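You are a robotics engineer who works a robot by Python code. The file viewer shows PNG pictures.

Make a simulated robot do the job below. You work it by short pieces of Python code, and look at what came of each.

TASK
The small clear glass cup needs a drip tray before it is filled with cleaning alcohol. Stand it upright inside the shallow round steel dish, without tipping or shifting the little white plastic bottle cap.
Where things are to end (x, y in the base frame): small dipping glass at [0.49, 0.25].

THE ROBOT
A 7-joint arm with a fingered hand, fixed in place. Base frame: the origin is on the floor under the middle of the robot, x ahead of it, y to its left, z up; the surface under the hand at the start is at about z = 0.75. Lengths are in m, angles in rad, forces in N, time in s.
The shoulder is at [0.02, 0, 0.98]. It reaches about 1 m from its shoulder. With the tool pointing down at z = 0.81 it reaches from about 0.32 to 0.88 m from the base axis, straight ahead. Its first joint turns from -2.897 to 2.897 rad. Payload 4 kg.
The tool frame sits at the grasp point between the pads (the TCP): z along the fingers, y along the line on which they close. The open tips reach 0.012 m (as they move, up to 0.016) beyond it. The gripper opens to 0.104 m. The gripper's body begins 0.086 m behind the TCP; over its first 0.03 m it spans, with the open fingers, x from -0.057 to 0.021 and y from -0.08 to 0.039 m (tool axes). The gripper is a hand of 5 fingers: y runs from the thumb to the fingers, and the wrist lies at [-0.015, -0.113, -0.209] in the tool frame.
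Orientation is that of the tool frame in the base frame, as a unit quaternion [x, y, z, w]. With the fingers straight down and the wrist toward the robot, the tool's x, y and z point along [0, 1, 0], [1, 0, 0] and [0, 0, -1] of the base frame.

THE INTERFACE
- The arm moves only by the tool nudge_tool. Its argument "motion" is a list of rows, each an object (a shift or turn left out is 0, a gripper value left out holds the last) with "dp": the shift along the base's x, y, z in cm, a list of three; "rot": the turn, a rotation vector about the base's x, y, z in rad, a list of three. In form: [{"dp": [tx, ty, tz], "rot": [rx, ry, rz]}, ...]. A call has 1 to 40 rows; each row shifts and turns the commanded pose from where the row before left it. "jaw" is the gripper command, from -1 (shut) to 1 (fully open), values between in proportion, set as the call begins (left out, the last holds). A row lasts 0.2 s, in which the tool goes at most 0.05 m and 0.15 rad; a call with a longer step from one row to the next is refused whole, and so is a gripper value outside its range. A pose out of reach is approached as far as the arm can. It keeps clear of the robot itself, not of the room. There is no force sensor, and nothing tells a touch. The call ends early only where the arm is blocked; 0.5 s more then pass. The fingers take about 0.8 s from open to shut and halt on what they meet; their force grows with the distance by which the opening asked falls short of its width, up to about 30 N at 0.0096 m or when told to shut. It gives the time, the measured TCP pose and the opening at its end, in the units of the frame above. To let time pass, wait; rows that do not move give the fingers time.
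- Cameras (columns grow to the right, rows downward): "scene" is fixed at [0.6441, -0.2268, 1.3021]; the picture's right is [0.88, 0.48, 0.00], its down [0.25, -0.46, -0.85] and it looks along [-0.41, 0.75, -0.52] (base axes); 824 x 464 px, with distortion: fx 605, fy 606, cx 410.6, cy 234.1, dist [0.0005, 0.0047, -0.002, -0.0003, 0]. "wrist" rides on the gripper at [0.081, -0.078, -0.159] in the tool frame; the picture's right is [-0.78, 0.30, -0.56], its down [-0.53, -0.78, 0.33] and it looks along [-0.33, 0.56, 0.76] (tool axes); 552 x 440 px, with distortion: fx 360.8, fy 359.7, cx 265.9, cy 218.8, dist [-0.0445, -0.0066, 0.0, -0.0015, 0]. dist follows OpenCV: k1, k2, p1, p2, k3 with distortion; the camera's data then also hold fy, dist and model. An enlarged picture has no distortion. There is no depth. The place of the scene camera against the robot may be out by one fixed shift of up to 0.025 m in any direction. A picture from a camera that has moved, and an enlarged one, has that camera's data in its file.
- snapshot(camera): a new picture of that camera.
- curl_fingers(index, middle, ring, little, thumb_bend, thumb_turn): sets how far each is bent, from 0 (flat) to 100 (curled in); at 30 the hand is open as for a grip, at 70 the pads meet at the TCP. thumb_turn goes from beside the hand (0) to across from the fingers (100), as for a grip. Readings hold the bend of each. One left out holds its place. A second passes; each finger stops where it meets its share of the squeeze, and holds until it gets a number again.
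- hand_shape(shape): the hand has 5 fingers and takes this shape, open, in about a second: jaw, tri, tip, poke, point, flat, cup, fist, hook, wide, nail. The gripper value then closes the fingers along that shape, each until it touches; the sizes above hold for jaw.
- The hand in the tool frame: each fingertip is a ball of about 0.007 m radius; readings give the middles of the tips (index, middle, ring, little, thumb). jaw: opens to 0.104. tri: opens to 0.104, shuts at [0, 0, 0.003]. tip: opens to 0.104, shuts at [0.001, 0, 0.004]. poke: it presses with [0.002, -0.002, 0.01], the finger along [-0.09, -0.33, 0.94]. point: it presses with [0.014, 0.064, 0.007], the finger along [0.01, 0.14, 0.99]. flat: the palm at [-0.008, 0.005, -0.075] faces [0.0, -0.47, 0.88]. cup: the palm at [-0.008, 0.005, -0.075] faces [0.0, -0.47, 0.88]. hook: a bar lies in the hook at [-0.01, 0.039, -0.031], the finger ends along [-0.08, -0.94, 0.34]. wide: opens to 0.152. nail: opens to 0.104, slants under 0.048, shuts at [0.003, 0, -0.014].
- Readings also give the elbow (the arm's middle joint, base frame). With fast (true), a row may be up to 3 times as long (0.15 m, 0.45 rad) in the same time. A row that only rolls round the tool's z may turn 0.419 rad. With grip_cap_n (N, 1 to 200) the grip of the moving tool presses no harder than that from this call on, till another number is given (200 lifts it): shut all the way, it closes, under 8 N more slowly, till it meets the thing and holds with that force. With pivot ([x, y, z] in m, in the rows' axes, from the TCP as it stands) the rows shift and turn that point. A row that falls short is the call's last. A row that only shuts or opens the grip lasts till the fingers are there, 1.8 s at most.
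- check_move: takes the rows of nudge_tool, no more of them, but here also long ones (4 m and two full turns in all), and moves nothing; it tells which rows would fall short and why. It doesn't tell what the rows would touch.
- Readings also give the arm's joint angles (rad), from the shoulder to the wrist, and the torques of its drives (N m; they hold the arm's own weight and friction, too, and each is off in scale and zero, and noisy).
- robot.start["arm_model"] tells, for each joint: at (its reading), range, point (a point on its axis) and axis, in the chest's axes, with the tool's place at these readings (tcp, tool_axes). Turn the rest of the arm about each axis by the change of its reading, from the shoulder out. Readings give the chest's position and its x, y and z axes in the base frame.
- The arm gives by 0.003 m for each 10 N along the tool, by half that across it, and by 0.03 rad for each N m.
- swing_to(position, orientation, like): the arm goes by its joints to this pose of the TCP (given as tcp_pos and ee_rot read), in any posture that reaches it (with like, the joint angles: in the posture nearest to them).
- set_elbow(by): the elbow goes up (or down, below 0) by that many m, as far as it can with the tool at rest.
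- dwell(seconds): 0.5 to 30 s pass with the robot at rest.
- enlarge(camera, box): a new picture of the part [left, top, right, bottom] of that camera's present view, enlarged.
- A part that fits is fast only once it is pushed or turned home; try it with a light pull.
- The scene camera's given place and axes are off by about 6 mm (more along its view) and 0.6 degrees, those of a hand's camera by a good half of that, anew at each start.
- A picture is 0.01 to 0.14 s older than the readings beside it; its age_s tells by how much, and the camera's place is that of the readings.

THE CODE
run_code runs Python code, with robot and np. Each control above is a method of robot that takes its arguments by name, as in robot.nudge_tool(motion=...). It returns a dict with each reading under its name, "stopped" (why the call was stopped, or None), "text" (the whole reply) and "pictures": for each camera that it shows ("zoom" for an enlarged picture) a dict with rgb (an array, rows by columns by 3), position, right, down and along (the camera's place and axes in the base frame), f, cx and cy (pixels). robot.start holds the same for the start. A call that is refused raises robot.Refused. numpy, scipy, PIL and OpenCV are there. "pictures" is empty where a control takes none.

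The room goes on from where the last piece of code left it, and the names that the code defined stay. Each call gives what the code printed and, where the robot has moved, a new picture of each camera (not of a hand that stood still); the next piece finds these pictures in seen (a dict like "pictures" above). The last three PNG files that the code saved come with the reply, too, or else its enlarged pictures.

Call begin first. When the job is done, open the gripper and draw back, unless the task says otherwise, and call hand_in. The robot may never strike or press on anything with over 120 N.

Request:
begin()

```text
The code runs in /workdir/runs/start0.
clock: 0.0
tcp_pos: [0.3227, 0.4505, 1.0705]
ee_rot: [0.707, 0.708, 0.0, -0.001]
grip_width: 0.1036
shape: jaw
bend: [30.0, 30.0, 30.0, 30.0, 30.0, 97.0]
fingertips: [[0.0064, 0.0578, 0.003], [-0.0103, 0.0591, 0.0039], [-0.0282, 0.0594, -0.0005], [-0.0425, 0.0576, -0.0188], [0.0006, -0.0592, 0.0021]]
joint angles: [-1.709, 0.33, -0.714, 1.477, -0.382, 1.101, 1.18]
joint torques: [0.25, -14.32, -3.57, -8.76, -0.62, -0.36, -0.08]
elbow: [0.0003, 0.1217, 1.3404]
chest position: [0.0005, 0.0005, 0.9803]
chest axes: [[1.0, 0.0004, 0.0], [-0.0004, 1.0, 0.0], [0.0, 0.0, 1.0]]
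at 0 s; pictures: scene, wrist
```

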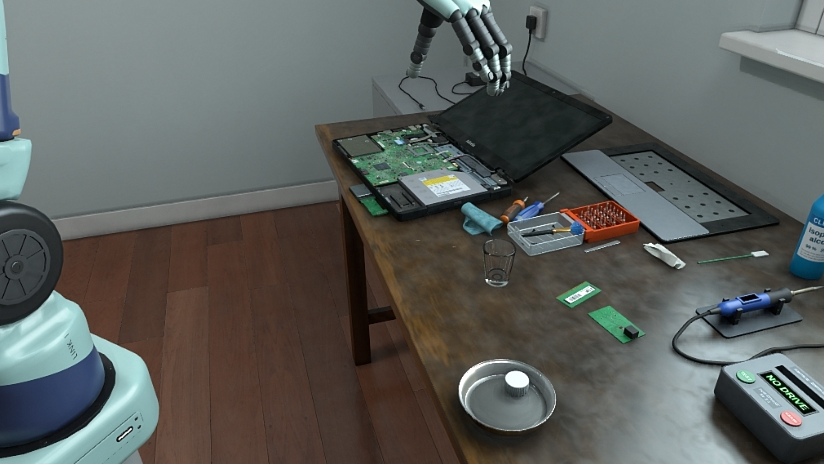

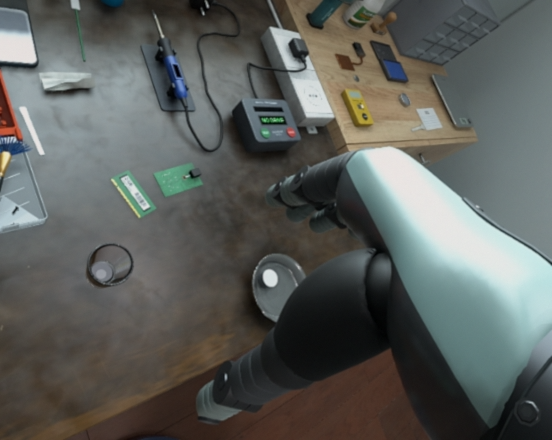

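```python
import numpy as np, cv2
from PIL import Image
print(robot.start.keys())
for k,v in robot.start['pictures'].items():
    print(k,{a:b for a,b in v.items() if a!='rgb'})
print(robot.start['arm_model'])
z1=robot.enlarge(camera='scene',box=[440,340,580,450])
z2=robot.enlarge(camera='scene',box=[450,220,550,300])
for z in (z1,z2):
    print({a:b for a,b in z['pictures']['zoom'].items() if a!='rgb'}, z['pictures']['zoom']['rgb'].shape)
```

```text
dict_keys(['stopped', 'text', 'clock', 'tcp_pos', 'ee_rot', 'grip_width', 'shape', 'bend', 'fingertips', 'joint angles', 'joint torques', 'elbow', 'chest position', 'chest axes', 'pictures', 'arm_model'])
scene {'position': array([ 0.6441, -0.2268,  1.3021]), 'right': array([0.8779, 0.4788, 0.    ]), 'down': array([ 0.2511, -0.4605, -0.8514]), 'along': array([-0.4076,  0.7475, -0.5245]), 'f': 605.0, 'cx': 410.6, 'cy': 234.1, 'fy': 606.0, 'dist': array([ 0.0005,  0.0047, -0.002 , -0.0003,  0.    ]), 'model': 'radial', 'age_s': 0.04}
wrist {'position': array([0.2442, 0.5332, 1.2295]), 'right': array([ 0.2966, -0.7759,  0.5568]), 'down': array([-0.7748, -0.5363, -0.3346]), 'along': array([ 0.5582, -0.3322, -0.7603]), 'f': 360.8, 'cx': 265.9, 'cy': 218.8, 'fy': 359.7, 'dist': array([-0.0445, -0.0066,  0.    , -0.0015,  0.    ]), 'model': 'radial', 'age_s': 0.022}
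{'at': [-1.70815, 0.33004, -0.71314, 1.47707, -0.38205, 1.10183, 1.17932], 'range': [[-2.86234, 2.86234], [-1.46608, 2.05949], [-2.56563, 2.56563], [0.03491, 2.6529], [-2.86234, 2.86234], [-2.00713, 2.00713], [-3.00197, 3.00197]], 'point': [[0.02, 0.0, -0.19], [0.02, 0.0, 0.0], [0.0149, 0.0366, 0.1078], [0.0031, 0.122, 0.3595], [0.0692, 0.2223, 0.3406], [0.2097, 0.4355, 0.3004], [0.2518, 0.4355, 0.2445]], 'axis': [[0.0, 0.0, -1.0], [-0.9906, -0.1369, 0.0], [-0.0444, 0.3211, 0.946], [-0.8339, 0.5095, -0.212], [0.5435, 0.8249, -0.1555], [-0.7381, 0.3814, -0.5565], [0.6022, 0.0007, -0.7983]], 'slides': [False, False, False, False, False, False, False], 'tcp': [0.3232, 0.4506, 0.0912], 'tool_axes': [[-0.0005, 1.0, 0.0005], [1.0, 0.0005, 0.0005], [0.0005, 0.0005, -1.0]]}
{'position': array([ 0.6441, -0.2268,  1.3021]), 'right': array([0.8779, 0.4788, 0.    ]), 'down': array([ 0.2511, -0.4605, -0.8514]), 'along': array([-0.4076,  0.7475, -0.5245]), 'f': 2524.9, 'cx': -3.6, 'cy': -442.0, 'age_s': 0.04} (460, 824, 3)
{'position': array([ 0.6441, -0.2268,  1.3021]), 'right': array([0.8779, 0.4788, 0.    ]), 'down': array([ 0.2511, -0.4605, -0.8514]), 'along': array([-0.4076,  0.7475, -0.5245]), 'f': 3480.8, 'cx': -102.7, 'cy': 80.6, 'age_s': 0.04} (460, 824, 3)
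at 0 s; pictures: 002_zoom.png, 003_zoom.png
```

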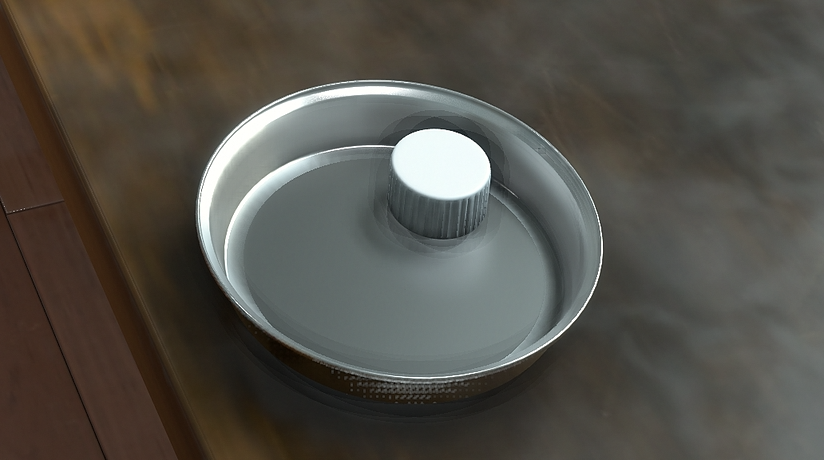

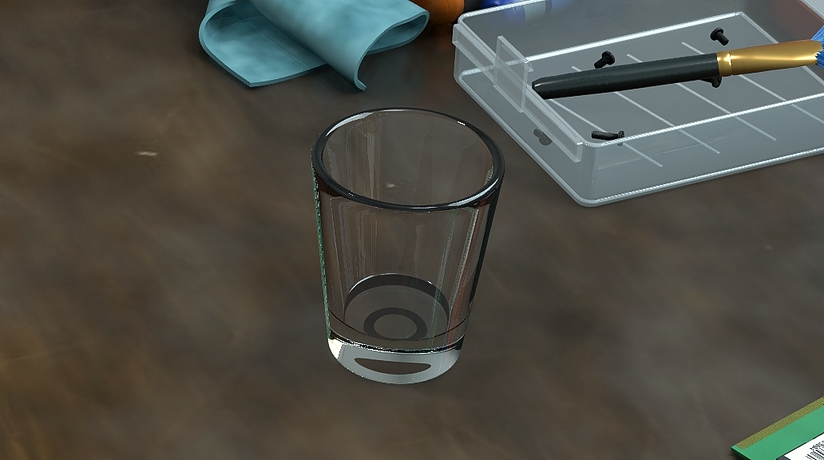

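```python
def ray(c,u,v):
    fy=c.get('fy',c['f'])
    if 'dist' in c and c['dist'] is not None:
        K=np.array([[c['f'],0,c['cx']],[0,fy,c['cy']],[0,0,1.]])
        x,y=cv2.undistortPoints(np.array([[[u,v]]],float),K,np.array(c['dist'],float))[0,0]
    else:
        x=(u-c['cx'])/c['f']; y=(v-c['cy'])/fy
    d=np.array(c['right'])*x+np.array(c['down'])*y+np.array(c['along'])
    return np.array(c['position'],float),d/np.linalg.norm(d)
def onz(c,u,v,z):
    p,d=ray(c,u,v); return p+d*(z-p[2])/d[2]
def proj(c,P):
    P=np.atleast_2d(np.array(P,float))-c['position']
    X=np.stack([P@c['right'],P@c['down'],P@c['along']],1)
    fy=c.get('fy',c['f'])
    K=np.array([[c['f'],0,c['cx']],[0,fy,c['cy']],[0,0,1.]])
    d=np.array(c['dist'],float) if c.get('dist') is not None else np.zeros(5)
    return cv2.projectPoints(X,np.zeros(3),np.zeros(3),K,d)[0][:,0]
def tri(rs):
    A=np.zeros((3,3));b=np.zeros(3)
    for p,d in rs:
        M=np.eye(3)-np.outer(d,d);A+=M;b+=M@p
    X=np.linalg.solve(A,b)
    return X,[np.linalg.norm(np.cross(X-p,d)) for p,d in rs]
S1=z1['pictures']['zoom'];S2=z2['pictures']['zoom']
W=robot.start['pictures']['wrist'];S=robot.start['pictures']['scene']
print('cap top',tri([ray(S1,441,164),ray(W,270,277)]))
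print('glass top',tri([ray(S2,408,158),ray(W,110,264)]))
print('glass bot',tri([ray(S2,396,345),ray(W,101,271)]))
for z in (0.75,0.77): print(z,onz(S1,400,228,z),onz(S2,396,345,z))
w1=robot.enlarge(camera='wrist',box=[60,225,160,305])['pictures']['zoom']
w2=robot.enlarge(camera='wrist',box=[230,245,330,325])['pictures']['zoom']
```

```text
cap top (array([0.49815605, 0.29321842, 0.77177557]), [np.float64(0.007098815245530553), np.float64(0.00709881524553069)])
glass top (array([0.38682562, 0.51098034, 0.8014283 ]), [np.float64(0.007575485785700035), np.float64(0.007575485785700158)])
glass bot (array([0.3901426 , 0.51142905, 0.74210033]), [np.float64(0.0055596897114118015), np.float64(0.005559689711411716)])
0.75 [0.49648706 0.28955395 0.75      ] [0.39788432 0.50516941 0.75      ]
0.77 [0.50183438 0.27084886 0.77      ] [0.40680357 0.47865359 0.77      ]
at 0 s; pictures: 004_zoom.png, 005_zoom.png
```

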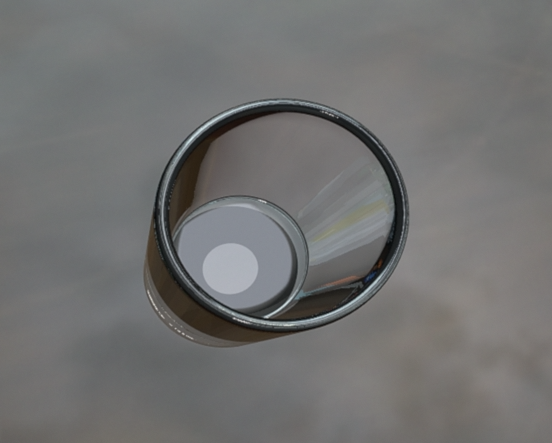

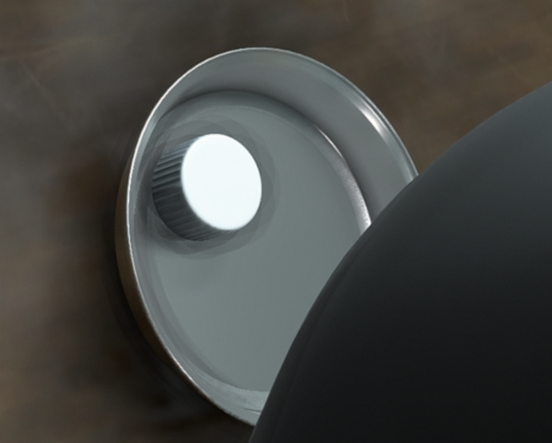

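```python
from scipy.spatial.transform import Rotation as Rot
state={'r':robot.start}
views=[]
def cur():
    r=state['r']; return np.array(r['tcp_pos']),Rot.from_quat(r['ee_rot'])
R0=Rot.from_matrix(np.array([[0,1,0],[1,0,0],[0,0,-1.]]).T)
cmd={'p':np.array(robot.start['tcp_pos']),'R':Rot.from_quat(robot.start['ee_rot'])}
def rows_to(p,R=None,step=0.03,rstep=0.1):
    p0,Rc=cmd['p'],cmd['R']
    if R is None: R=Rc
    dp=np.array(p)-p0; rv=(R*Rc.inv()).as_rotvec()
    n=max(1,int(np.ceil(max(np.linalg.norm(dp)/step,np.linalg.norm(rv)/rstep))))
    return [{'dp':list(map(float,dp/n*100)),'rot':list(map(float,rv/n))} for _ in range(n)],R
def go(p,R=None,step=0.03,rstep=0.1,**kw):
    rows,R=rows_to(p,R,step,rstep)
    r=robot.nudge_tool(motion=rows,**kw)
    state['r']=r; cmd['p']=np.array(p,float); cmd['R']=R
    print('at',r['tcp_pos'],r['ee_rot'],'w',r['grip_width'],'stopped',r['stopped'])
    return r
def snap(cam='wrist'):
    r=robot.snapshot(camera=cam); return r['pictures'][cam]
def zoom_at(cam,c,P,half):
    u,v=proj(c,P)[0]
    H,Wd=c['rgb'].shape[:2]
    box=[int(max(0,u-half*1.25)),int(max(0,v-half)),int(min(Wd,u+half*1.25)),int(min(H,v+half))]
    return robot.enlarge(camera=cam,box=box)['pictures']['zoom']
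views.append(dict(p=np.array(robot.start['tcp_pos']),q=robot.start['ee_rot'],full=W,glass=w1,dish=w2))
r=go([0.34,0.44,0.93],R0)
print(r['text'])
c=snap()
g=zoom_at('wrist',c,[0.388,0.51,0.78],55)
views.append(dict(p=np.array(r['tcp_pos']),q=r['ee_rot'],full=c,glass=g))
```

```text
at [0.3397, 0.44, 0.9317] [0.707, 0.708, 0.0, -0.001] w 0.1036 stopped None
clock: 1.6
tcp_pos: [0.3397, 0.44, 0.9317]
ee_rot: [0.707, 0.708, 0.0, -0.001]
grip_width: 0.1036
shape: jaw
bend: [30.0, 30.0, 30.0, 30.0, 30.0, 97.0]
fingertips: [[0.0064, 0.0578, 0.003], [-0.0103, 0.0591, 0.0039], [-0.0282, 0.0594, -0.0005], [-0.0425, 0.0576, -0.0188], [0.0006, -0.0592, 0.0021]]
joint angles: [-1.644, 0.471, -0.686, 1.707, -0.386, 0.761, 1.304]
joint torques: [0.19, -15.55, -3.77, -7.61, -0.62, -0.32, -0.01]
elbow: [0.0076, 0.1709, 1.3158]
joints allow a turn about the tool's z of: [2.094, -4.189]
chest position: [0.0005, 0.0005, 0.9803]
chest axes: [[1.0, 0.0, 0.0], [0.0, 1.0, 0.0], [0.0, 0.0, 1.0]]
at 2 s; pictures: scene, wrist, 008_zoom.png
```

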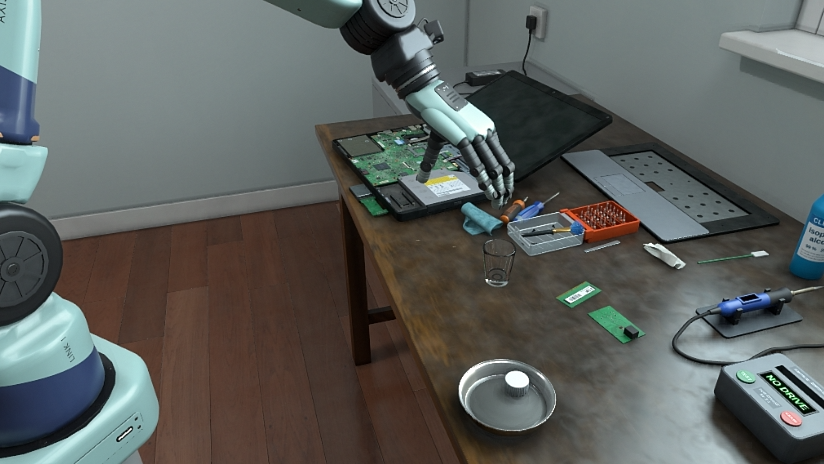

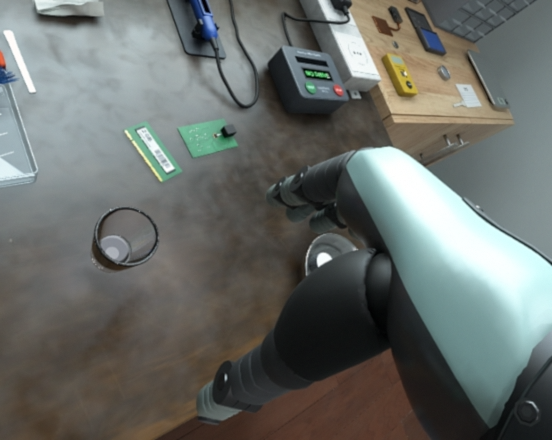

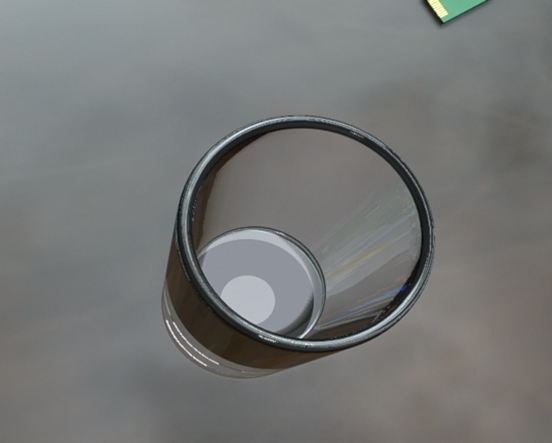

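```python
def view(p,R=R0,what=('glass',),half=55):
    r=go(p,R); c=snap()
    d=dict(p=np.array(r['tcp_pos']),q=r['ee_rot'],full=c,r=r)
    for w in what:
        P={'glass':[0.388,0.51,0.78],'dish':[0.492,0.268,0.76]}[w]
        dist=np.linalg.norm(np.array(P)-c['position'])
        h={'glass':0.05,'dish':0.075}[w]/dist*360
        d[w]=zoom_at('wrist',c,P,h)
    views.append(d); return d
d=view([0.27,0.53,0.92])
d=view([0.44,0.40,0.92])
d=view([0.40,0.24,0.92],what=('dish',))
```

```text
at [0.2712, 0.5318, 0.9205] [0.707, 0.707, 0.0, 0.0] w 0.1036 stopped None
at [0.4394, 0.4, 0.9206] [0.707, 0.708, 0.0, -0.001] w 0.1036 stopped None
at [0.3991, 0.2404, 0.9203] [0.707, 0.708, 0.001, -0.001] w 0.1036 stopped None
at 7 s; pictures: scene, wrist, 012_zoom.png, 015_zoom.png, 018_zoom.png
```

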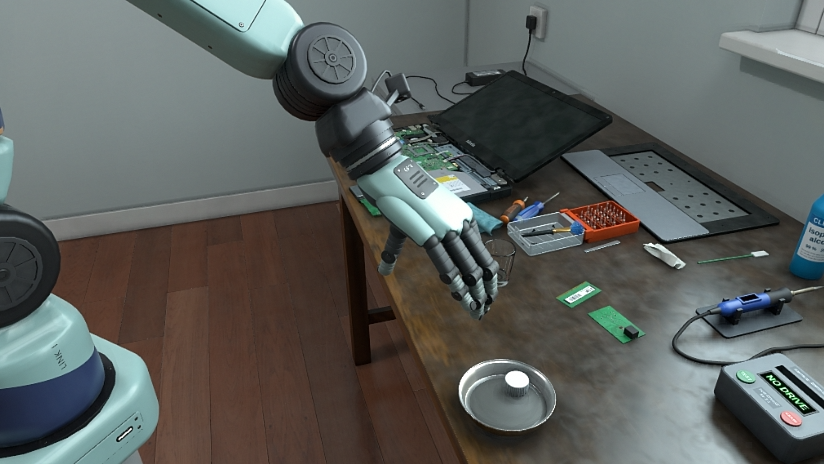

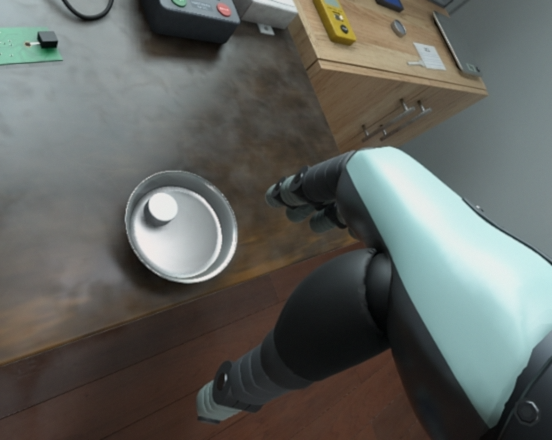

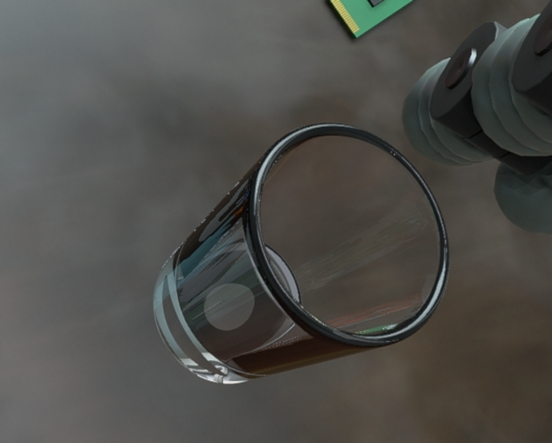

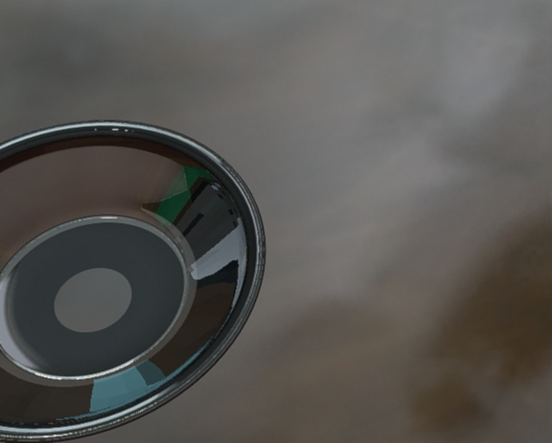

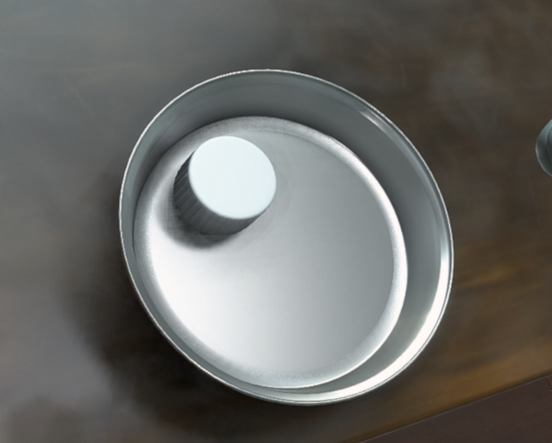

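```python
def Rz(a): return Rot.from_rotvec([0,0,a])*R0
d=view([0.48,0.20,0.90],what=('dish',))
d=view([0.44,0.20,0.90],Rz(-0.7),what=('dish',))
d=view([0.52,0.22,0.90],Rz(0.7),what=('dish',))
```

```text
at [0.48, 0.1995, 0.9007] [0.707, 0.708, -0.001, -0.001] w 0.1036 stopped None
at [0.4409, 0.2004, 0.901] [0.907, 0.421, -0.001, 0.0] w 0.1036 stopped None
at [0.5197, 0.2192, 0.9012] [0.422, 0.907, 0.0, 0.0] w 0.1036 stopped None
at 14 s; pictures: scene, wrist, 022_zoom.png, 025_zoom.png, 028_zoom.png
```

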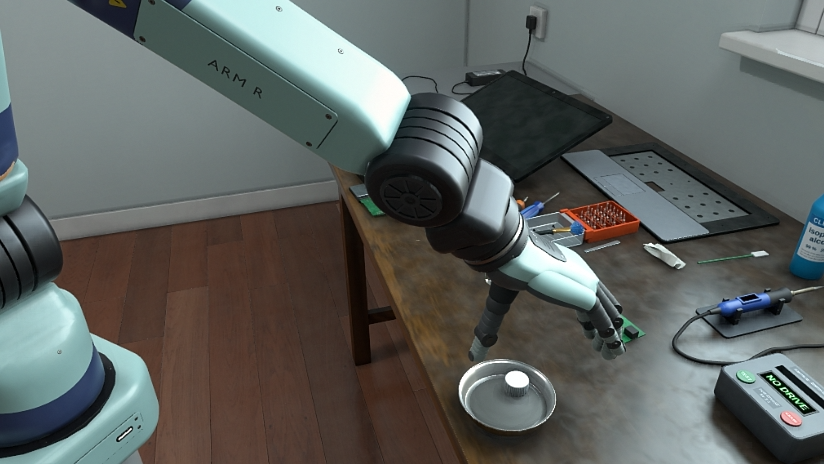

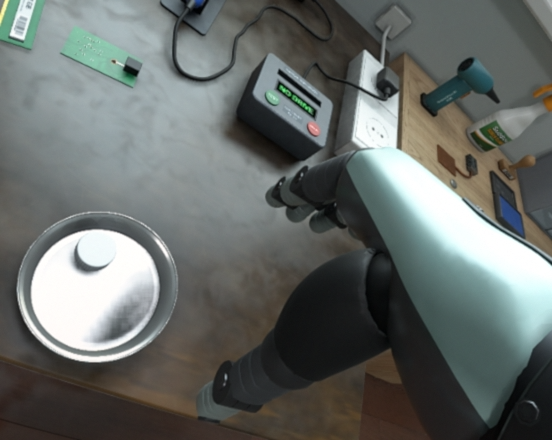

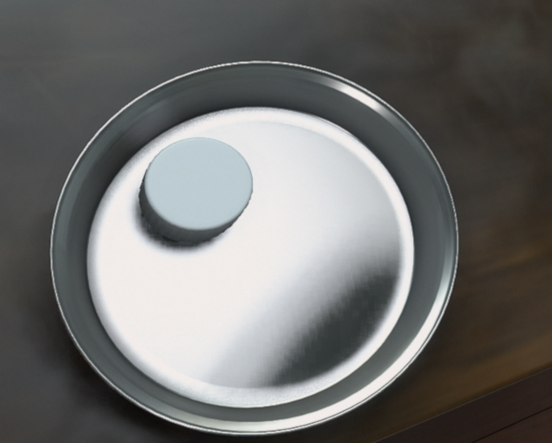

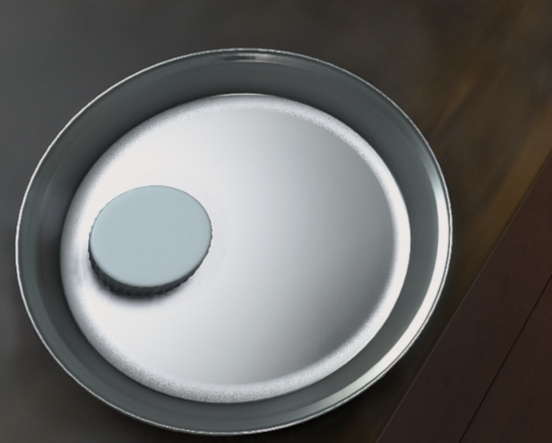

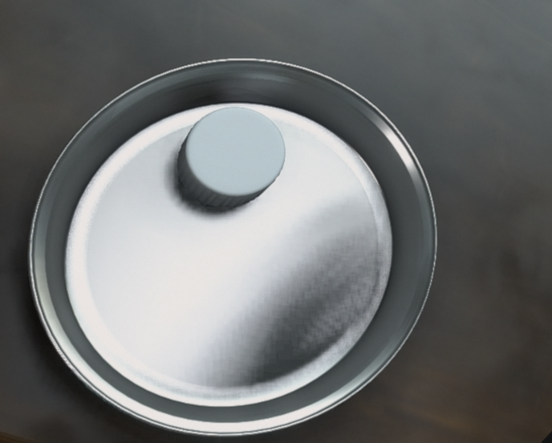

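```python
from scipy.optimize import least_squares
N=None
obs=[]
def add(circ,cam,kind,ext,w=1): obs.append((circ,cam,kind,ext,w))
V=views
add('grim',V[0]['glass'],'w',(156,409,98,332));add('grim',V[1]['glass'],'w',(176,436,114,352));add('grim',V[2]['glass'],'w',(247,450,123,347));add('grim',V[3]['glass'],'w',(N,266,120,N));add('grim',S2,'s',(311,505,107,211))
add('gbase',V[0]['glass'],'w',(142,N,N,347),.5);add('gbase',V[1]['glass'],'w',(163,N,N,378),.5);add('gbase',V[2]['glass'],'w',(153,N,N,384),.5);add('gbase',S2,'s',(329,463,N,384),.5)
add('drim',w2,'w',(115,N,47,N));add('drim',V[4]['dish'],'w',(119,454,69,405));add('drim',V[5]['dish'],'w',(50,459,61,436));add('drim',V[6]['dish'],'w',(15,453,48,435));add('drim',V[7]['dish'],'w',(28,437,58,437));add('drim',S1,'s',(195,603,80,382))
add('cap',w2,'w',(181,262,134,230));add('cap',V[4]['dish'],'w',(188,276,136,219));add('cap',V[5]['dish'],'w',(144,253,137,231));add('cap',V[6]['dish'],'w',(89,212,185,288));add('cap',V[7]['dish'],'w',(185,285,107,197));add('cap',S1,'s',(391,491,128,201))
add('dfl',V[4]['dish'],'w',(134,408,116,388),.5);add('dfl',V[5]['dish'],'w',(87,414,107,407),.5);add('dfl',V[6]['dish'],'w',(61,410,93,402),.5);add('dfl',V[7]['dish'],'w',(65,392,103,406),.5)
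def corr(c,x):
    M=np.array([c['right'],c['down'],c['along']]).T
    M2=M@Rot.from_rotvec(x[3:6]).as_matrix()
    c2=dict(c);c2['position']=c['position']+M@x[:3];c2['right'],c2['down'],c2['along']=M2.T
    return c2
th=np.linspace(0,2*np.pi,180,endpoint=False)
def circle(x,y,z,r): return np.stack([x+r*np.cos(th),y+r*np.sin(th),z+0*th],1)
def circs(x):
    g=x[12:18];d=x[18:24];c=x[24:28]
    return {'grim':(g[0],g[1],g[2],g[3]),'gbase':(g[0],g[1],g[4],g[5]),'drim':(d[0],d[1],d[2],d[3]),'dfl':(d[0],d[1],d[4],d[5]),'cap':tuple(c)}
def res(x,show=False):
    C=circs(x);out=[]
    for circ,cam,kind,ext,w in obs:
        c=corr(cam,x[:6] if kind=='w' else x[6:12])
        uv=proj(c,circle(*C[circ]))
        e=[uv[:,0].min(),uv[:,0].max(),uv[:,1].min(),uv[:,1].max()]
        dist=np.linalg.norm(np.array(C[circ][:3])-c['position'])
        rr=[(a-b)*dist/c['f']*1000 for a,b in zip(e,ext) if b is not None]
        if show: print(circ,kind,np.round(rr,2))
        out+=[w*v/0.5 for v in rr]
    out+=list(x[:3]/0.004)+list(x[3:6]/0.006)+list(x[6:9]/0.015)+list(x[9:12]/0.01)
    return np.array(out)
x0=np.r_[np.zeros(12),0.388,0.51,0.81,0.024,0.75,0.018,0.49,0.27,0.77,0.057,0.752,0.05,0.495,0.29,0.77,0.014]
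sol=least_squares(res,x0,x_scale=0.001);X=sol.x
res(X,True)
print(np.round(X[:6],4),np.round(X[6:12],4))
for k,v in circs(X).items(): print(k,np.round(v,4))
print(np.round(np.sqrt(np.diag(np.linalg.inv(sol.jac.T@sol.jac)))*1000,2))
```

```text
grim w [-0.38  0.07 -0.67 -0.28]
grim w [0.55 0.03 0.32 0.58]
grim w [ 0.46 -0.21 -0.45  0.05]
grim w [-0.14  0.72]
grim s [ 0.    0.41 -0.05  0.29]
gbase w [-0.32 -0.71]
gbase w [-0.57  0.  ]
gbase w [-0.59 -0.69]
gbase s [-0.56 -0.55 -0.29]
drim w [2.54 0.55]
drim w [-1.96 -1.73 -0.2   0.04]
drim w [1.61 1.4  0.6  0.95]
drim w [-0.55 -0.73 -0.29 -0.1 ]
drim w [-0.69 -0.09 -0.55  0.1 ]
drim s [0.11 0.11 0.11 0.32]
cap w [-0.15 -0.49  0.34  0.69]
cap w [-1.26 -1.13 -0.51  0.01]
cap w [2.06 1.92 0.55 0.63]
cap w [-0.11 -0.33 -0.13 -0.27]
cap w [-0.26  0.06 -0.87 -0.77]
cap s [-0.12 -0.25 -0.1  -0.51]
dfl w [-1.47 -1.84 -0.76 -0.71]
dfl w [1.94 1.78 0.06 0.15]
dfl w [-0.84 -1.03 -0.2  -0.27]
dfl w [-0.34  0.14 -1.05 -0.74]
[ 0.002  -0.003   0.0008 -0.0121  0.0095 -0.0125] [-0.0159 -0.0054  0.0163  0.0009 -0.0011  0.0112]
grim [0.3776 0.4997 0.8128 0.0248]
gbase [0.3776 0.4997 0.7544 0.0176]
drim [0.481  0.2607 0.7843 0.0547]
dfl [0.481  0.2607 0.768  0.0458]
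cap [0.4839 0.2864 0.7848 0.0137]
[2.19 1.37 2.96 1.19 1.63 1.87 4.3  5.2  3.81 4.86 4.67 6.4  0.37 0.3
 3.94 0.12 4.15 0.43 0.23 0.22 3.98 0.18 4.12 0.27 0.24 0.25 3.98 0.1 ]
at 14 s; pictures: none, as the robot has not moved
```

```python
for i,v in enumerate(V):
    for k in ('full','glass','dish'):
        if k in v:
            c=v[k];R=Rot.from_quat(v['q'])
            print(i,k,np.round(R.inv().apply(c['position']-v['p']),4),np.round(R.inv().apply(c['along']),4),np.round(R.inv().apply(c['right']),4),c['age_s'],c['f'],c['cx'],c['cy'])
def vid(cam):
    for i,v in enumerate(V):
        if any(v.get(k) is cam for k in ('full','glass','dish')): return i
    return None
def res2(x,show=False):
    C=circs(x);out=[];pv=x[28:].reshape(-1,6)
    for circ,cam,kind,ext,w in obs:
        c=corr(cam,x[:6]+pv[vid(cam)] if kind=='w' else x[6:12])
        uv=proj(c,circle(*C[circ]))
        e=[uv[:,0].min(),uv[:,0].max(),uv[:,1].min(),uv[:,1].max()]
        dist=np.linalg.norm(np.array(C[circ][:3])-c['position'])
        rr=[(a-b)*dist/c['f']*1000 for a,b in zip(e,ext) if b is not None]
        if show: print(circ,kind,np.round(rr,2))
        out+=[w*v/0.25 for v in rr]
    out+=list(x[:3]/0.003)+list(x[3:6]/0.005)+list(x[6:9]/0.015)+list(x[9:12]/0.01)
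    out+=list((pv[:,:3]/0.0006).ravel())+list((pv[:,3:]/0.002).ravel())
    out+=[(C['dfl'][2]-C['gbase'][2]-0.002)/0.0015]
    return np.array(out)
sol=least_squares(res2,np.r_[x0,np.zeros(6*len(V))],x_scale=0.001);X=sol.x
res2(X,True)
print(np.round(X[:6],4),np.round(X[6:12],4));print(np.round(X[28:].reshape(-1,6)*1000,1))
for k,v in circs(X).items(): print(k,np.round(v,4))
print(np.round(np.sqrt(np.diag(np.linalg.inv(sol.jac.T@sol.jac)))[:28]*1000,2))
```

```text
0 full [ 0.083  -0.0786 -0.1588] [-0.3341  0.5588  0.759 ] [-0.7755  0.2947 -0.5583] 0.022 360.8 265.9 218.8
0 glass [ 0.083  -0.0786 -0.1588] [-0.3341  0.5588  0.759 ] [-0.7755  0.2947 -0.5583] 0.022 1933.0 1120.8 -31.1
0 dish [ 0.083  -0.0786 -0.1588] [-0.3341  0.5588  0.759 ] [-0.7755  0.2947 -0.5583] 0.022 1975.6 197.6 -144.0
1 full [ 0.0826 -0.0772 -0.1591] [-0.3347  0.5562  0.7606] [-0.7755  0.2959 -0.5575] 0.049 360.8 265.9 218.8
1 glass [ 0.0826 -0.0772 -0.1591] [-0.3347  0.5562  0.7606] [-0.7755  0.2959 -0.5575] 0.049 1408.4 852.6 164.6
2 full [ 0.0816 -0.0795 -0.1584] [-0.3363  0.5557  0.7604] [-0.7758  0.2943 -0.5582] 0.019 360.8 265.9 218.8
2 glass [ 0.0816 -0.0795 -0.1584] [-0.3363  0.5557  0.7604] [-0.7758  0.2943 -0.5582] 0.019 1641.6 405.4 215.8
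3 full [ 0.0816 -0.0781 -0.1588] [-0.3332  0.5563  0.7612] [-0.7765  0.296  -0.5561] 0.044 360.8 265.9 218.8
3 glass [ 0.0816 -0.0781 -0.1588] [-0.3332  0.5563  0.7612] [-0.7765  0.296  -0.5561] 0.044 1281.1 1095.2 -127.1
4 full [ 0.0814 -0.0784 -0.1599] [-0.3352  0.557   0.7599] [-0.7754  0.2949 -0.5584] 0.036 360.8 265.9 218.8
4 dish [ 0.0814 -0.0784 -0.1599] [-0.3352  0.557   0.7599] [-0.7754  0.2949 -0.5584] 0.036 1070.2 538.2 213.2
5 full [ 0.084  -0.08   -0.1579] [-0.3328  0.5578  0.7603] [-0.7767  0.295  -0.5563] 0.03 360.8 265.9 218.8
5 dish [ 0.084  -0.08   -0.1579] [-0.3328  0.5578  0.7603] [-0.7767  0.295  -0.5563] 0.03 891.5 680.7 103.8
6 full [ 0.0807 -0.0791 -0.1604] [-0.3337  0.556   0.7613] [-0.7753  0.2976 -0.557 ] 0.022 360.8 265.9 218.8
6 dish [ 0.0807 -0.0791 -0.1604] [-0.3337  0.556   0.7613] [-0.7753  0.2976 -0.557 ] 0.022 885.2 722.4 87.9
7 full [ 0.083  -0.0776 -0.1577] [-0.3349  0.5565  0.7604] [-0.7749  0.2963 -0.5582] 0.025 360.8 265.9 218.8
7 dish [ 0.083  -0.0776 -0.1577] [-0.3349  0.5565  0.7604] [-0.7749  0.2963 -0.5582] 0.025 887.4 654.9 76.4
grim w [-0.23  0.25 -0.13  0.08]
grim w [ 0.2  -0.22  0.01 -0.02]
grim w [ 0.12 -0.08 -0.25  0.13]
grim w [-0.02  0.02]
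grim s [ 0.24  0.01  0.24 -0.12]
gbase w [0.48 0.37]
gbase w [-0.09  0.14]
gbase w [-0.2   0.21]
gbase s [-0.42 -0.35 -0.89]
drim w [ 1.34 -0.3 ]
drim w [-0.59  0.11  0.12 -0.01]
drim w [-0.31 -0.02  0.15  0.01]
drim w [-0.1  -0.23  0.05 -0.08]
drim w [-0.13  0.06  0.27  0.12]
drim s [-0.    0.2   0.47  0.13]
cap w [-0.81 -0.63 -0.2   0.47]
cap w [ 0.21  0.4  -0.24  0.15]
cap w [ 0.26  0.2   0.01 -0.07]
cap w [ 0.37  0.07  0.05 -0.2 ]
cap w [-0.05  0.17 -0.16 -0.3 ]
cap s [-0.08 -0.17  0.05 -0.51]
dfl w [-0.46 -0.31  0.06 -0.05]
dfl w [-0.12  0.2  -0.01 -0.25]
dfl w [-0.39 -0.55  0.54  0.28]
dfl w [-0.    0.21  0.11 -0.14]
[ 0.0036  0.0004  0.0021 -0.0067 -0.0034 -0.0032] [-0.0133  0.0035  0.0059  0.0092 -0.0061  0.0109]
[[ 0.6  0.2  0.3 -0.3  1.5 -1.8]
 [-0.1  0.2  0.2 -0.6 -0.4 -0.2]
 [-0.  -0.3 -0.1  1.2 -0.4  0.2]
 [-0.2  0.1 -0.1 -0.4 -0.6 -0.2]
 [-0.9  0.1 -0.8 -0.8 -3.5  0.5]
 [ 0.7  0.1  0.2 -0.8  2.6  0. ]
 [-0.5  0.1  0.7 -0.6 -1.2  0.4]
 [ 0.4 -0.5 -0.1  1.2  1.4  0.6]]
grim [0.3766 0.5013 0.8098 0.0249]
gbase [0.3766 0.5013 0.7515 0.0179]
drim [0.4819 0.2616 0.7764 0.0559]
dfl [0.4819 0.2616 0.7582 0.047 ]
cap [0.4848 0.2878 0.7771 0.014 ]
[1.87 1.46 2.36 2.66 2.7  2.6  3.36 3.78 3.16 3.43 3.68 4.61 0.96 0.93
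 3.15 0.09 3.26 0.23 0.88 0.86 3.2  0.21 3.28 0.22 0.87 0.86 3.21 0.07]
at 14 s; pictures: none, as the robot has not moved
```

```python
sift=cv2.SIFT_create(contrastThreshold=0.01)
mask=np.full((440,552),255,np.uint8)
cv2.fillPoly(mask,[np.array([[255,185],[300,155],[355,138],[405,140],[552,250],[552,440],[185,440],[185,385],[260,325],[290,270],[320,245],[265,220]])],0)
def feats(c):
    g=cv2.cvtColor(np.asarray(c['rgb']).astype(np.uint8),cv2.COLOR_RGB2GRAY)
    g=cv2.resize(g,None,fx=2,fy=2,interpolation=cv2.INTER_CUBIC)
    k,d=sift.detectAndCompute(g,cv2.resize(mask,None,fx=2,fy=2))
    return (np.array([p.pt for p in k])+0.5)/2-0.5,d
F=[feats(v['full']) for v in V]
bf=cv2.BFMatcher()
pairs=[]
for i in range(len(V)):
    for j in range(i+1,len(V)):
        m=bf.knnMatch(F[i][1],F[j][1],k=2)
        good=[a for a,b in m if a.distance<0.7*b.distance]
        ci,cj=corr(V[i]['full'],X[:6]),corr(V[j]['full'],X[:6]);n=0
        for a in good:
            ui,uj=F[i][0][a.queryIdx],F[j][0][a.trainIdx]
            P,e=tri([ray(ci,*ui),ray(cj,*uj)])
            dd=np.linalg.norm(P-ci['position'])
            if e[0]/dd<0.006 and 0.15<dd<2 and (P-ci['position'])@ci['along']>0 and P[2]<1.0:
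                pairs.append((i,j,ui,uj,P));n+=1
        print(i,j,len(good),n,end=' | ')
PP=np.array([p[4] for p in pairs])
sel=(PP[:,0]<0.8)&(PP[:,1]>0.15)&(abs(PP[:,2]-0.755)<0.02)
print(len(PP),sel.sum(),np.percentile(PP[sel,2],[10,25,50,75,90]))
```

```text
0 1 261 231 | 0 2 162 128 | 0 3 254 224 | 0 4 68 48 | 0 5 58 41 | 0 6 16 0 | 0 7 31 19 | 1 2 258 231 | 1 3 389 359 | 1 4 87 70 | 1 5 65 46 | 1 6 14 0 | 1 7 28 14 | 2 3 186 158 | 2 4 45 36 | 2 5 42 27 | 2 6 18 0 | 2 7 13 4 | 3 4 92 77 | 3 5 89 70 | 3 6 25 0 | 3 7 27 16 | 4 5 208 174 | 4 6 44 28 | 4 7 25 8 | 5 6 53 35 | 5 7 20 4 | 6 7 15 4 | 2052 345 [0.74346898 0.74995501 0.75336463 0.75675766 0.76539765]
at 14 s; pictures: none, as the robot has not moved
```

```python
def nrm(c,u):
    K=np.array([[c['f'],0,c['cx']],[0,c['fy'],c['cy']],[0,0,1.]])
    xy=cv2.undistortPoints(np.array(u,float).reshape(-1,1,2),K,np.array(c['dist'],float))[:,0]
    d=np.c_[xy,np.ones(len(xy))];return d/np.linalg.norm(d,axis=1)[:,None]
I=np.array([p[0] for p in pairs]);J=np.array([p[1] for p in pairs])
DI=nrm(W,[p[2] for p in pairs]);DJ=nrm(W,[p[3] for p in pairs])
def pairgeom(x):
    pv=x[28:28+6*len(V)].reshape(-1,6)
    cs=[corr(v['full'],x[:6]+pv[i]) for i,v in enumerate(V)]
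    Ms=np.array([np.array([c['right'],c['down'],c['along']]).T for c in cs]);Ps=np.array([c['position'] for c in cs])
    a=np.einsum('nij,nj->ni',Ms[I],DI);b=np.einsum('nij,nj->ni',Ms[J],DJ)
    t=Ps[J]-Ps[I];tn=t/np.linalg.norm(t,axis=1)[:,None]
    na=np.cross(tn,a);nb=np.cross(tn,b)
    e=np.einsum('ni,ni->n',na,b)/np.sqrt((na**2).sum(1)+(nb**2).sum(1))*360
    ab=(a*b).sum(1);s=((t*a).sum(1)-ab*(t*b).sum(1))/(1-ab**2)
    return e,Ps[I]+a*s[:,None]
def res3(x):
    e,P=pairgeom(x)
    e=e/0.3
    e=np.sign(e)*np.sqrt(2*np.log1p(e**2/2))
    return np.r_[res2(x),e*0.7]
sol=least_squares(res3,X,x_scale=0.001);X3=sol.x
res2(X3,True)
e,P=pairgeom(X3);print(np.median(abs(e)))
print(np.round(X3[:6],4),np.round(X3[6:12],4));print(np.round(X3[28:].reshape(-1,6)*1000,1))
for k,v in circs(X3).items(): print(k,np.round(v,4))
print(np.round(np.sqrt(np.diag(np.linalg.inv(sol.jac.T@sol.jac)))[:28]*1000,2))
import matplotlib; matplotlib.use('Agg'); import matplotlib.pyplot as plt
sel=(P[:,0]<0.9)&(P[:,1]>0.1)&(abs(P[:,2]-0.755)<0.015)&(abs(e)<0.5)
plt.figure(figsize=(9,7));plt.scatter(P[sel,0],P[sel,1],c=P[sel,2],cmap='jet');plt.colorbar();plt.axis('equal');plt.savefig('pts.png')
```

```text
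grim w [-0.3   0.13 -0.18  0.  ]
grim w [ 0.29 -0.11  0.05  0.1 ]
grim w [ 0.25 -0.12 -0.14  0.17]
grim w [-0.04 -0.07]
grim s [ 0.19  0.08  0.24 -0.11]
gbase w [0.35 0.18]
gbase w [-0.28  0.22]
gbase w [-0.11  0.14]
gbase s [-0.38 -0.41 -0.95]
drim w [ 1.47 -0.21]
drim w [-0.52 -0.2   0.18 -0.04]
drim w [-0.35  0.    0.08  0.08]
drim w [-0.12 -0.13 -0.11 -0.02]
drim w [-0.12  0.04  0.26  0.18]
drim s [0.03 0.23 0.54 0.12]
cap w [-0.79 -0.75 -0.18  0.37]
cap w [ 0.21  0.32 -0.22  0.17]
cap w [ 0.23  0.22 -0.03 -0.06]
cap w [ 0.4   0.16 -0.02 -0.19]
cap w [-0.04  0.19 -0.18 -0.29]
cap s [-0.12 -0.21  0.04 -0.54]
dfl w [-0.47 -0.64  0.08 -0.12]
dfl w [-0.15  0.18 -0.11 -0.26]
dfl w [-0.42 -0.5   0.36  0.23]
dfl w [-0.03  0.15  0.09 -0.11]
0.12911874759715433
[ 0.0027 -0.0003  0.0017 -0.0067  0.0009 -0.0037] [-0.014   0.0032  0.0095  0.0103 -0.004   0.0116]
[[ 0.9 -0.   0.1 -1.3  0.9  0.3]
 [-0.4  0.2  0.3  0.5  1.1  0. ]
 [ 0.6 -0.2 -0.2  2.6 -1.  -0.5]
 [-0.4  0.3 -0.1 -0.   0.6  0.1]
 [-1.7  0.2 -1.  -0.4 -0.7  0.2]
 [ 1.1 -0.   0.4 -2.   0.8 -0.4]
 [-0.5  0.   0.8 -1.8 -2.4 -0.8]
 [ 0.5 -0.5 -0.2  1.3  0.9  0.4]]
grim [0.3772 0.5013 0.8113 0.0248]
gbase [0.3772 0.5013 0.7534 0.0177]
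drim [0.4817 0.2619 0.7786 0.0555]
dfl [0.4817 0.2619 0.7607 0.0466]
cap [0.4846 0.2879 0.7794 0.0139]
[1.77 1.24 2.32 1.95 1.73 1.9  3.27 3.7  2.77 3.22 3.53 4.59 0.89 0.82
 3.04 0.07 3.12 0.22 0.83 0.78 3.06 0.15 3.12 0.17 0.83 0.78 3.06 0.06]
Traceback (most recent call last):
  File "code9", line 29, in <module>
    import matplotlib; matplotlib.use('Agg'); import matplotlib.pyplot as plt
    ^^^^^^^^^^^^^^^^^
ModuleNotFoundError: No module named 'matplotlib'
at 14 s; pictures: none, as the robot has not moved
```

```python
sel=(P[:,0]<0.9)&(P[:,1]>0.1)&(abs(P[:,2]-0.755)<0.015)&(abs(e)<0.5)
Q=P[sel]
for xb in np.arange(0.3,0.9,0.1):
    for yb in np.arange(0.1,0.8,0.1):
        m=(Q[:,0]>=xb)&(Q[:,0]<xb+.1)&(Q[:,1]>=yb)&(Q[:,1]<yb+.1)
        if m.sum()>1: print(round(xb,1),round(yb,1),m.sum(),np.round(np.percentile(Q[m,2],[25,50,75]),4))
r=go([0.377,0.501,0.90],R0)
r=robot.hand_shape(shape='tri');print(r['text'])
```

```text
0.4 0.4 8 [0.7534 0.755  0.7554]
0.4 0.5 42 [0.7538 0.7549 0.7567]
0.4 0.6 3 [0.7537 0.7539 0.7547]
0.5 0.1 20 [0.7455 0.747  0.748 ]
0.5 0.3 8 [0.7493 0.7529 0.7601]
0.5 0.4 67 [0.7523 0.754  0.7558]
0.5 0.5 51 [0.7534 0.7547 0.7557]
0.5 0.6 10 [0.7514 0.7522 0.7532]
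0.5 0.7 3 [0.7514 0.7552 0.756 ]
0.6 0.2 21 [0.7454 0.7463 0.7471]
0.6 0.3 7 [0.748  0.7516 0.7529]
0.6 0.4 3 [0.7458 0.7484 0.753 ]
0.6 0.5 9 [0.7556 0.7575 0.7619]
0.6 0.6 2 [0.7543 0.7559 0.7575]
0.7 0.1 21 [0.7423 0.7451 0.7496]
0.7 0.2 13 [0.7447 0.7459 0.7464]
0.7 0.3 6 [0.751  0.7531 0.7589]
0.7 0.4 8 [0.7509 0.7529 0.7576]
0.8 0.1 2 [0.7498 0.7515 0.7532]
0.8 0.2 50 [0.7507 0.7527 0.7548]
0.8 0.3 3 [0.7547 0.7557 0.7578]
0.8 0.4 9 [0.7515 0.7538 0.7564]
at [0.376, 0.5, 0.9005] [0.708, 0.706, -0.001, 0.001] w 0.1036 stopped None
clock: 17.3
tcp_pos: [0.3761, 0.4999, 0.9006]
ee_rot: [0.708, 0.707, -0.001, 0.001]
grip_width: 0.102
shape: tri
bend: [31.0, 30.0, 94.0, 93.0, 30.0, 97.0]
fingertips: [[0.0099, 0.0579, 0.003], [-0.0089, 0.0593, 0.0042], [-0.0254, -0.0071, -0.0529], [-0.036, -0.008, -0.0567], [0.0006, -0.0592, 0.0021]]
joint angles: [-1.576, 0.693, -0.702, 1.492, -0.195, 0.759, 1.192]
joint torques: [0.31, -20.57, -5.23, -7.35, -0.36, -0.37, -0.08]
elbow: [0.0182, 0.2429, 1.2703]
chest position: [0.0005, 0.0005, 0.9803]
chest axes: [[1.0, 0.0, 0.0], [0.0, 1.0, 0.0], [0.0, 0.0, 1.0]]
at 17 s; pictures: scene, wrist
```

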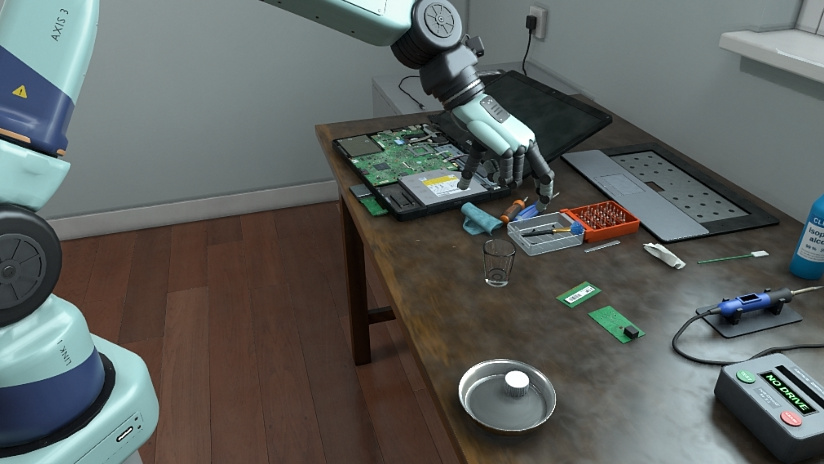

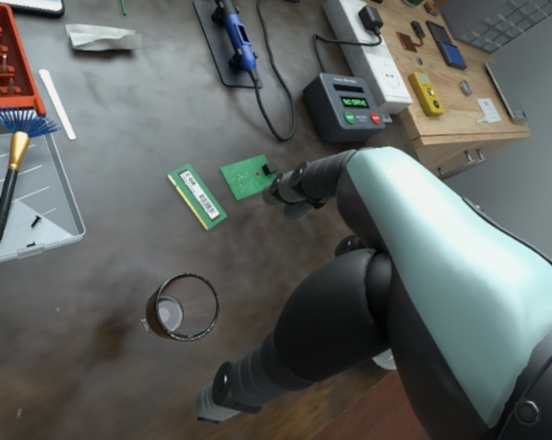

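```python
state['r']=r
def tips(r):
    return np.array(r['tcp_pos'])+Rot.from_quat(r['ee_rot']).apply(np.array(r['fingertips']))
def overlay(c,kind,name,r=None,extra=[],Xc=None,up=1):
    Xc=X3 if Xc is None else Xc
    cc=corr(c,Xc[:6] if kind=='w' else Xc[6:12])
    im=np.ascontiguousarray(np.asarray(c['rgb']).astype(np.uint8)).copy()
    im=cv2.resize(im,None,fx=up,fy=up,interpolation=cv2.INTER_CUBIC)
    for k in extra:
        uv=(proj(cc,circle(*k))+.5)*up-.5
        for u,v in uv[::3]: cv2.circle(im,(int(round(u)),int(round(v))),1,(255,0,0),-1)
    if r is not None:
        for t in tips(r)[[0,1,4]]:
            u,v=(proj(cc,t)[0]+.5)*up-.5;rad=0.007*cc['f']*up/((t-cc['position'])@cc['along'])
            cv2.circle(im,(int(round(u)),int(round(v))),int(round(rad)),(255,255,0),1)
    Image.fromarray(im).save(name)
C=circs(X3)
r=go([0.377,0.501,0.845],R0,step=0.015)
zs=robot.enlarge(camera='scene',box=[430,180,590,300])['pictures']['zoom']
zw=robot.enlarge(camera='wrist',box=[100,160,380,435])['pictures']['zoom']
overlay(zs,'s','a.png',r,[C['grim'],C['gbase']]);overlay(zw,'w','b.png',r,[C['grim'],C['gbase']],up=2)
```

```text
at [0.377, 0.5015, 0.8457] [0.708, 0.707, -0.001, 0.001] w 0.102 stopped None
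at 19 s; pictures: scene, wrist, a.png, b.png
```

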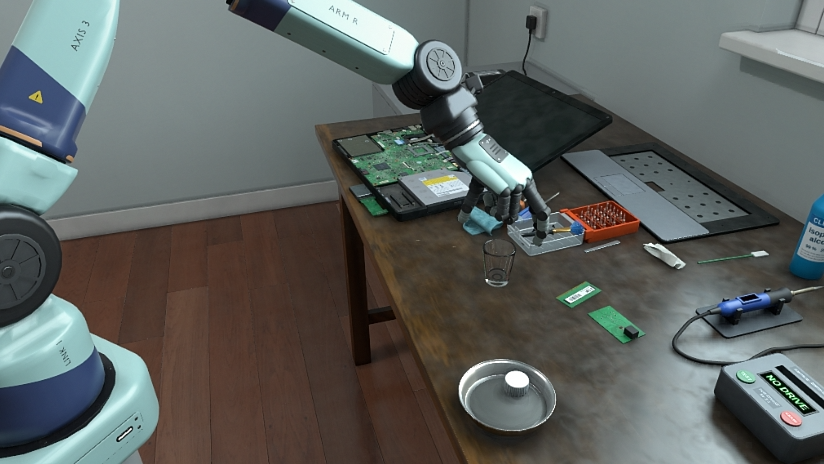

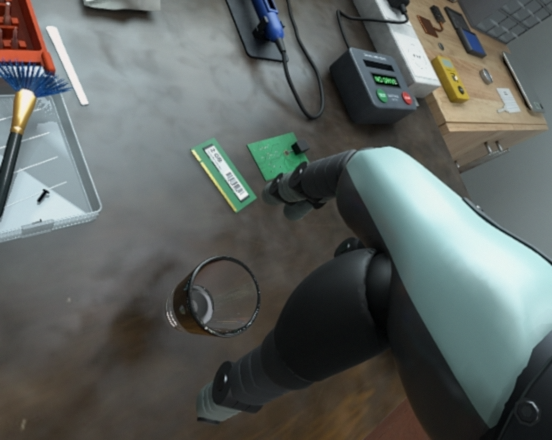

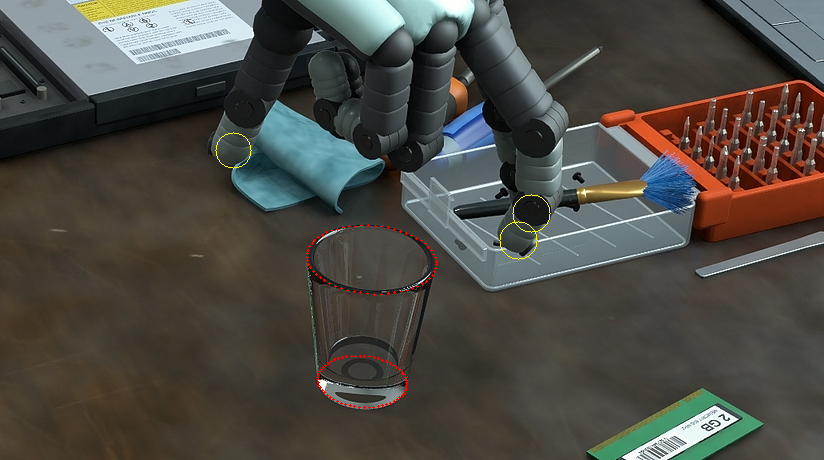

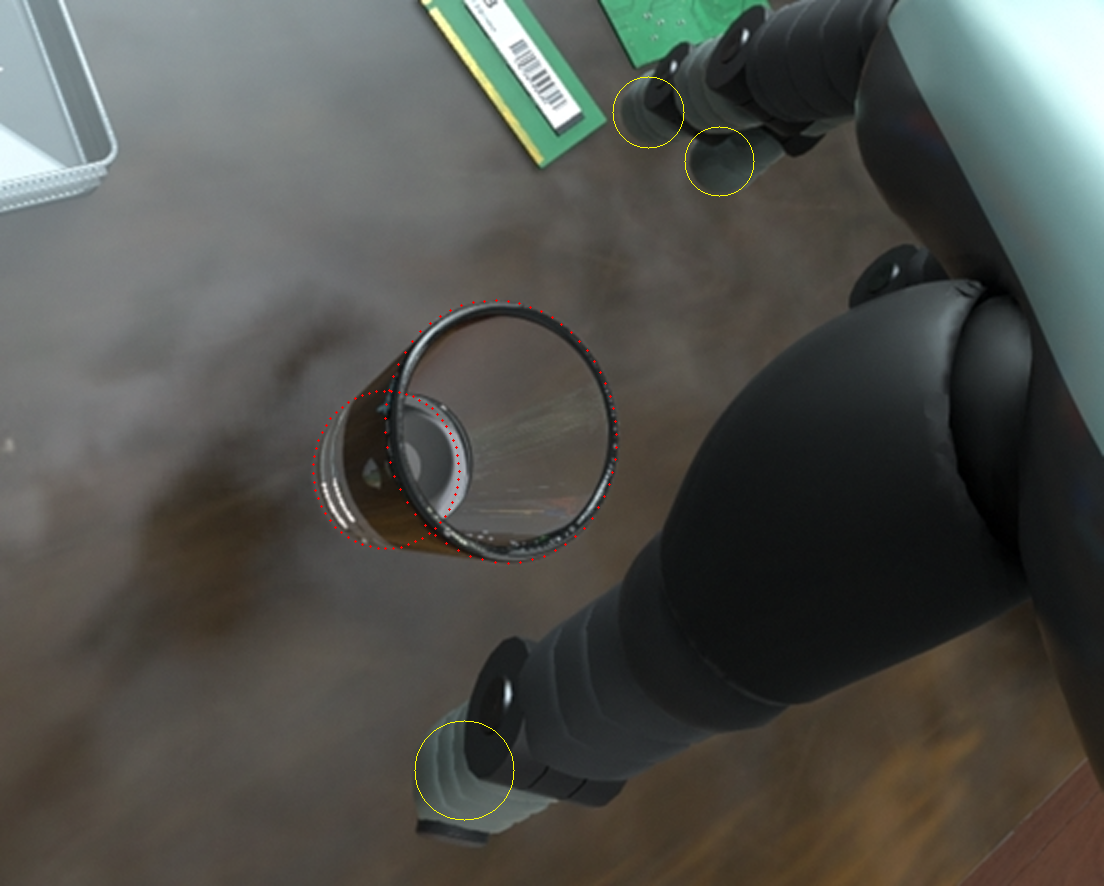

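```python
r=robot.nudge_tool(motion=[{'dp':[0,0,0]}]*3,jaw=0.4);print(r['grip_width'],r['fingertips'])
r=go([0.377,0.501,0.80],R0,step=0.008)
print(r['fingertips'])
zs=robot.enlarge(camera='scene',box=[440,205,560,295])['pictures']['zoom']
zw=robot.enlarge(camera='wrist',box=[140,180,380,420])['pictures']['zoom']
overlay(zs,'s','a.png',r,[C['grim'],C['gbase']]);overlay(zw,'w','b.png',r,[C['grim'],C['gbase']],up=2)
```

```text
0.0729 [[0.0091, 0.0433, 0.004], [-0.009, 0.0431, 0.004], [-0.0256, -0.007, -0.0558], [-0.0355, -0.0073, -0.0623], [0.001, -0.0445, 0.0033]]
at [0.3768, 0.4999, 0.8002] [0.708, 0.707, -0.001, 0.001] w 0.0729 stopped None
[[0.0091, 0.0433, 0.004], [-0.009, 0.0431, 0.004], [-0.0256, -0.007, -0.0558], [-0.0355, -0.0073, -0.0623], [0.001, -0.0445, 0.0033]]
at 22 s; pictures: scene, wrist, a.png, b.png
```

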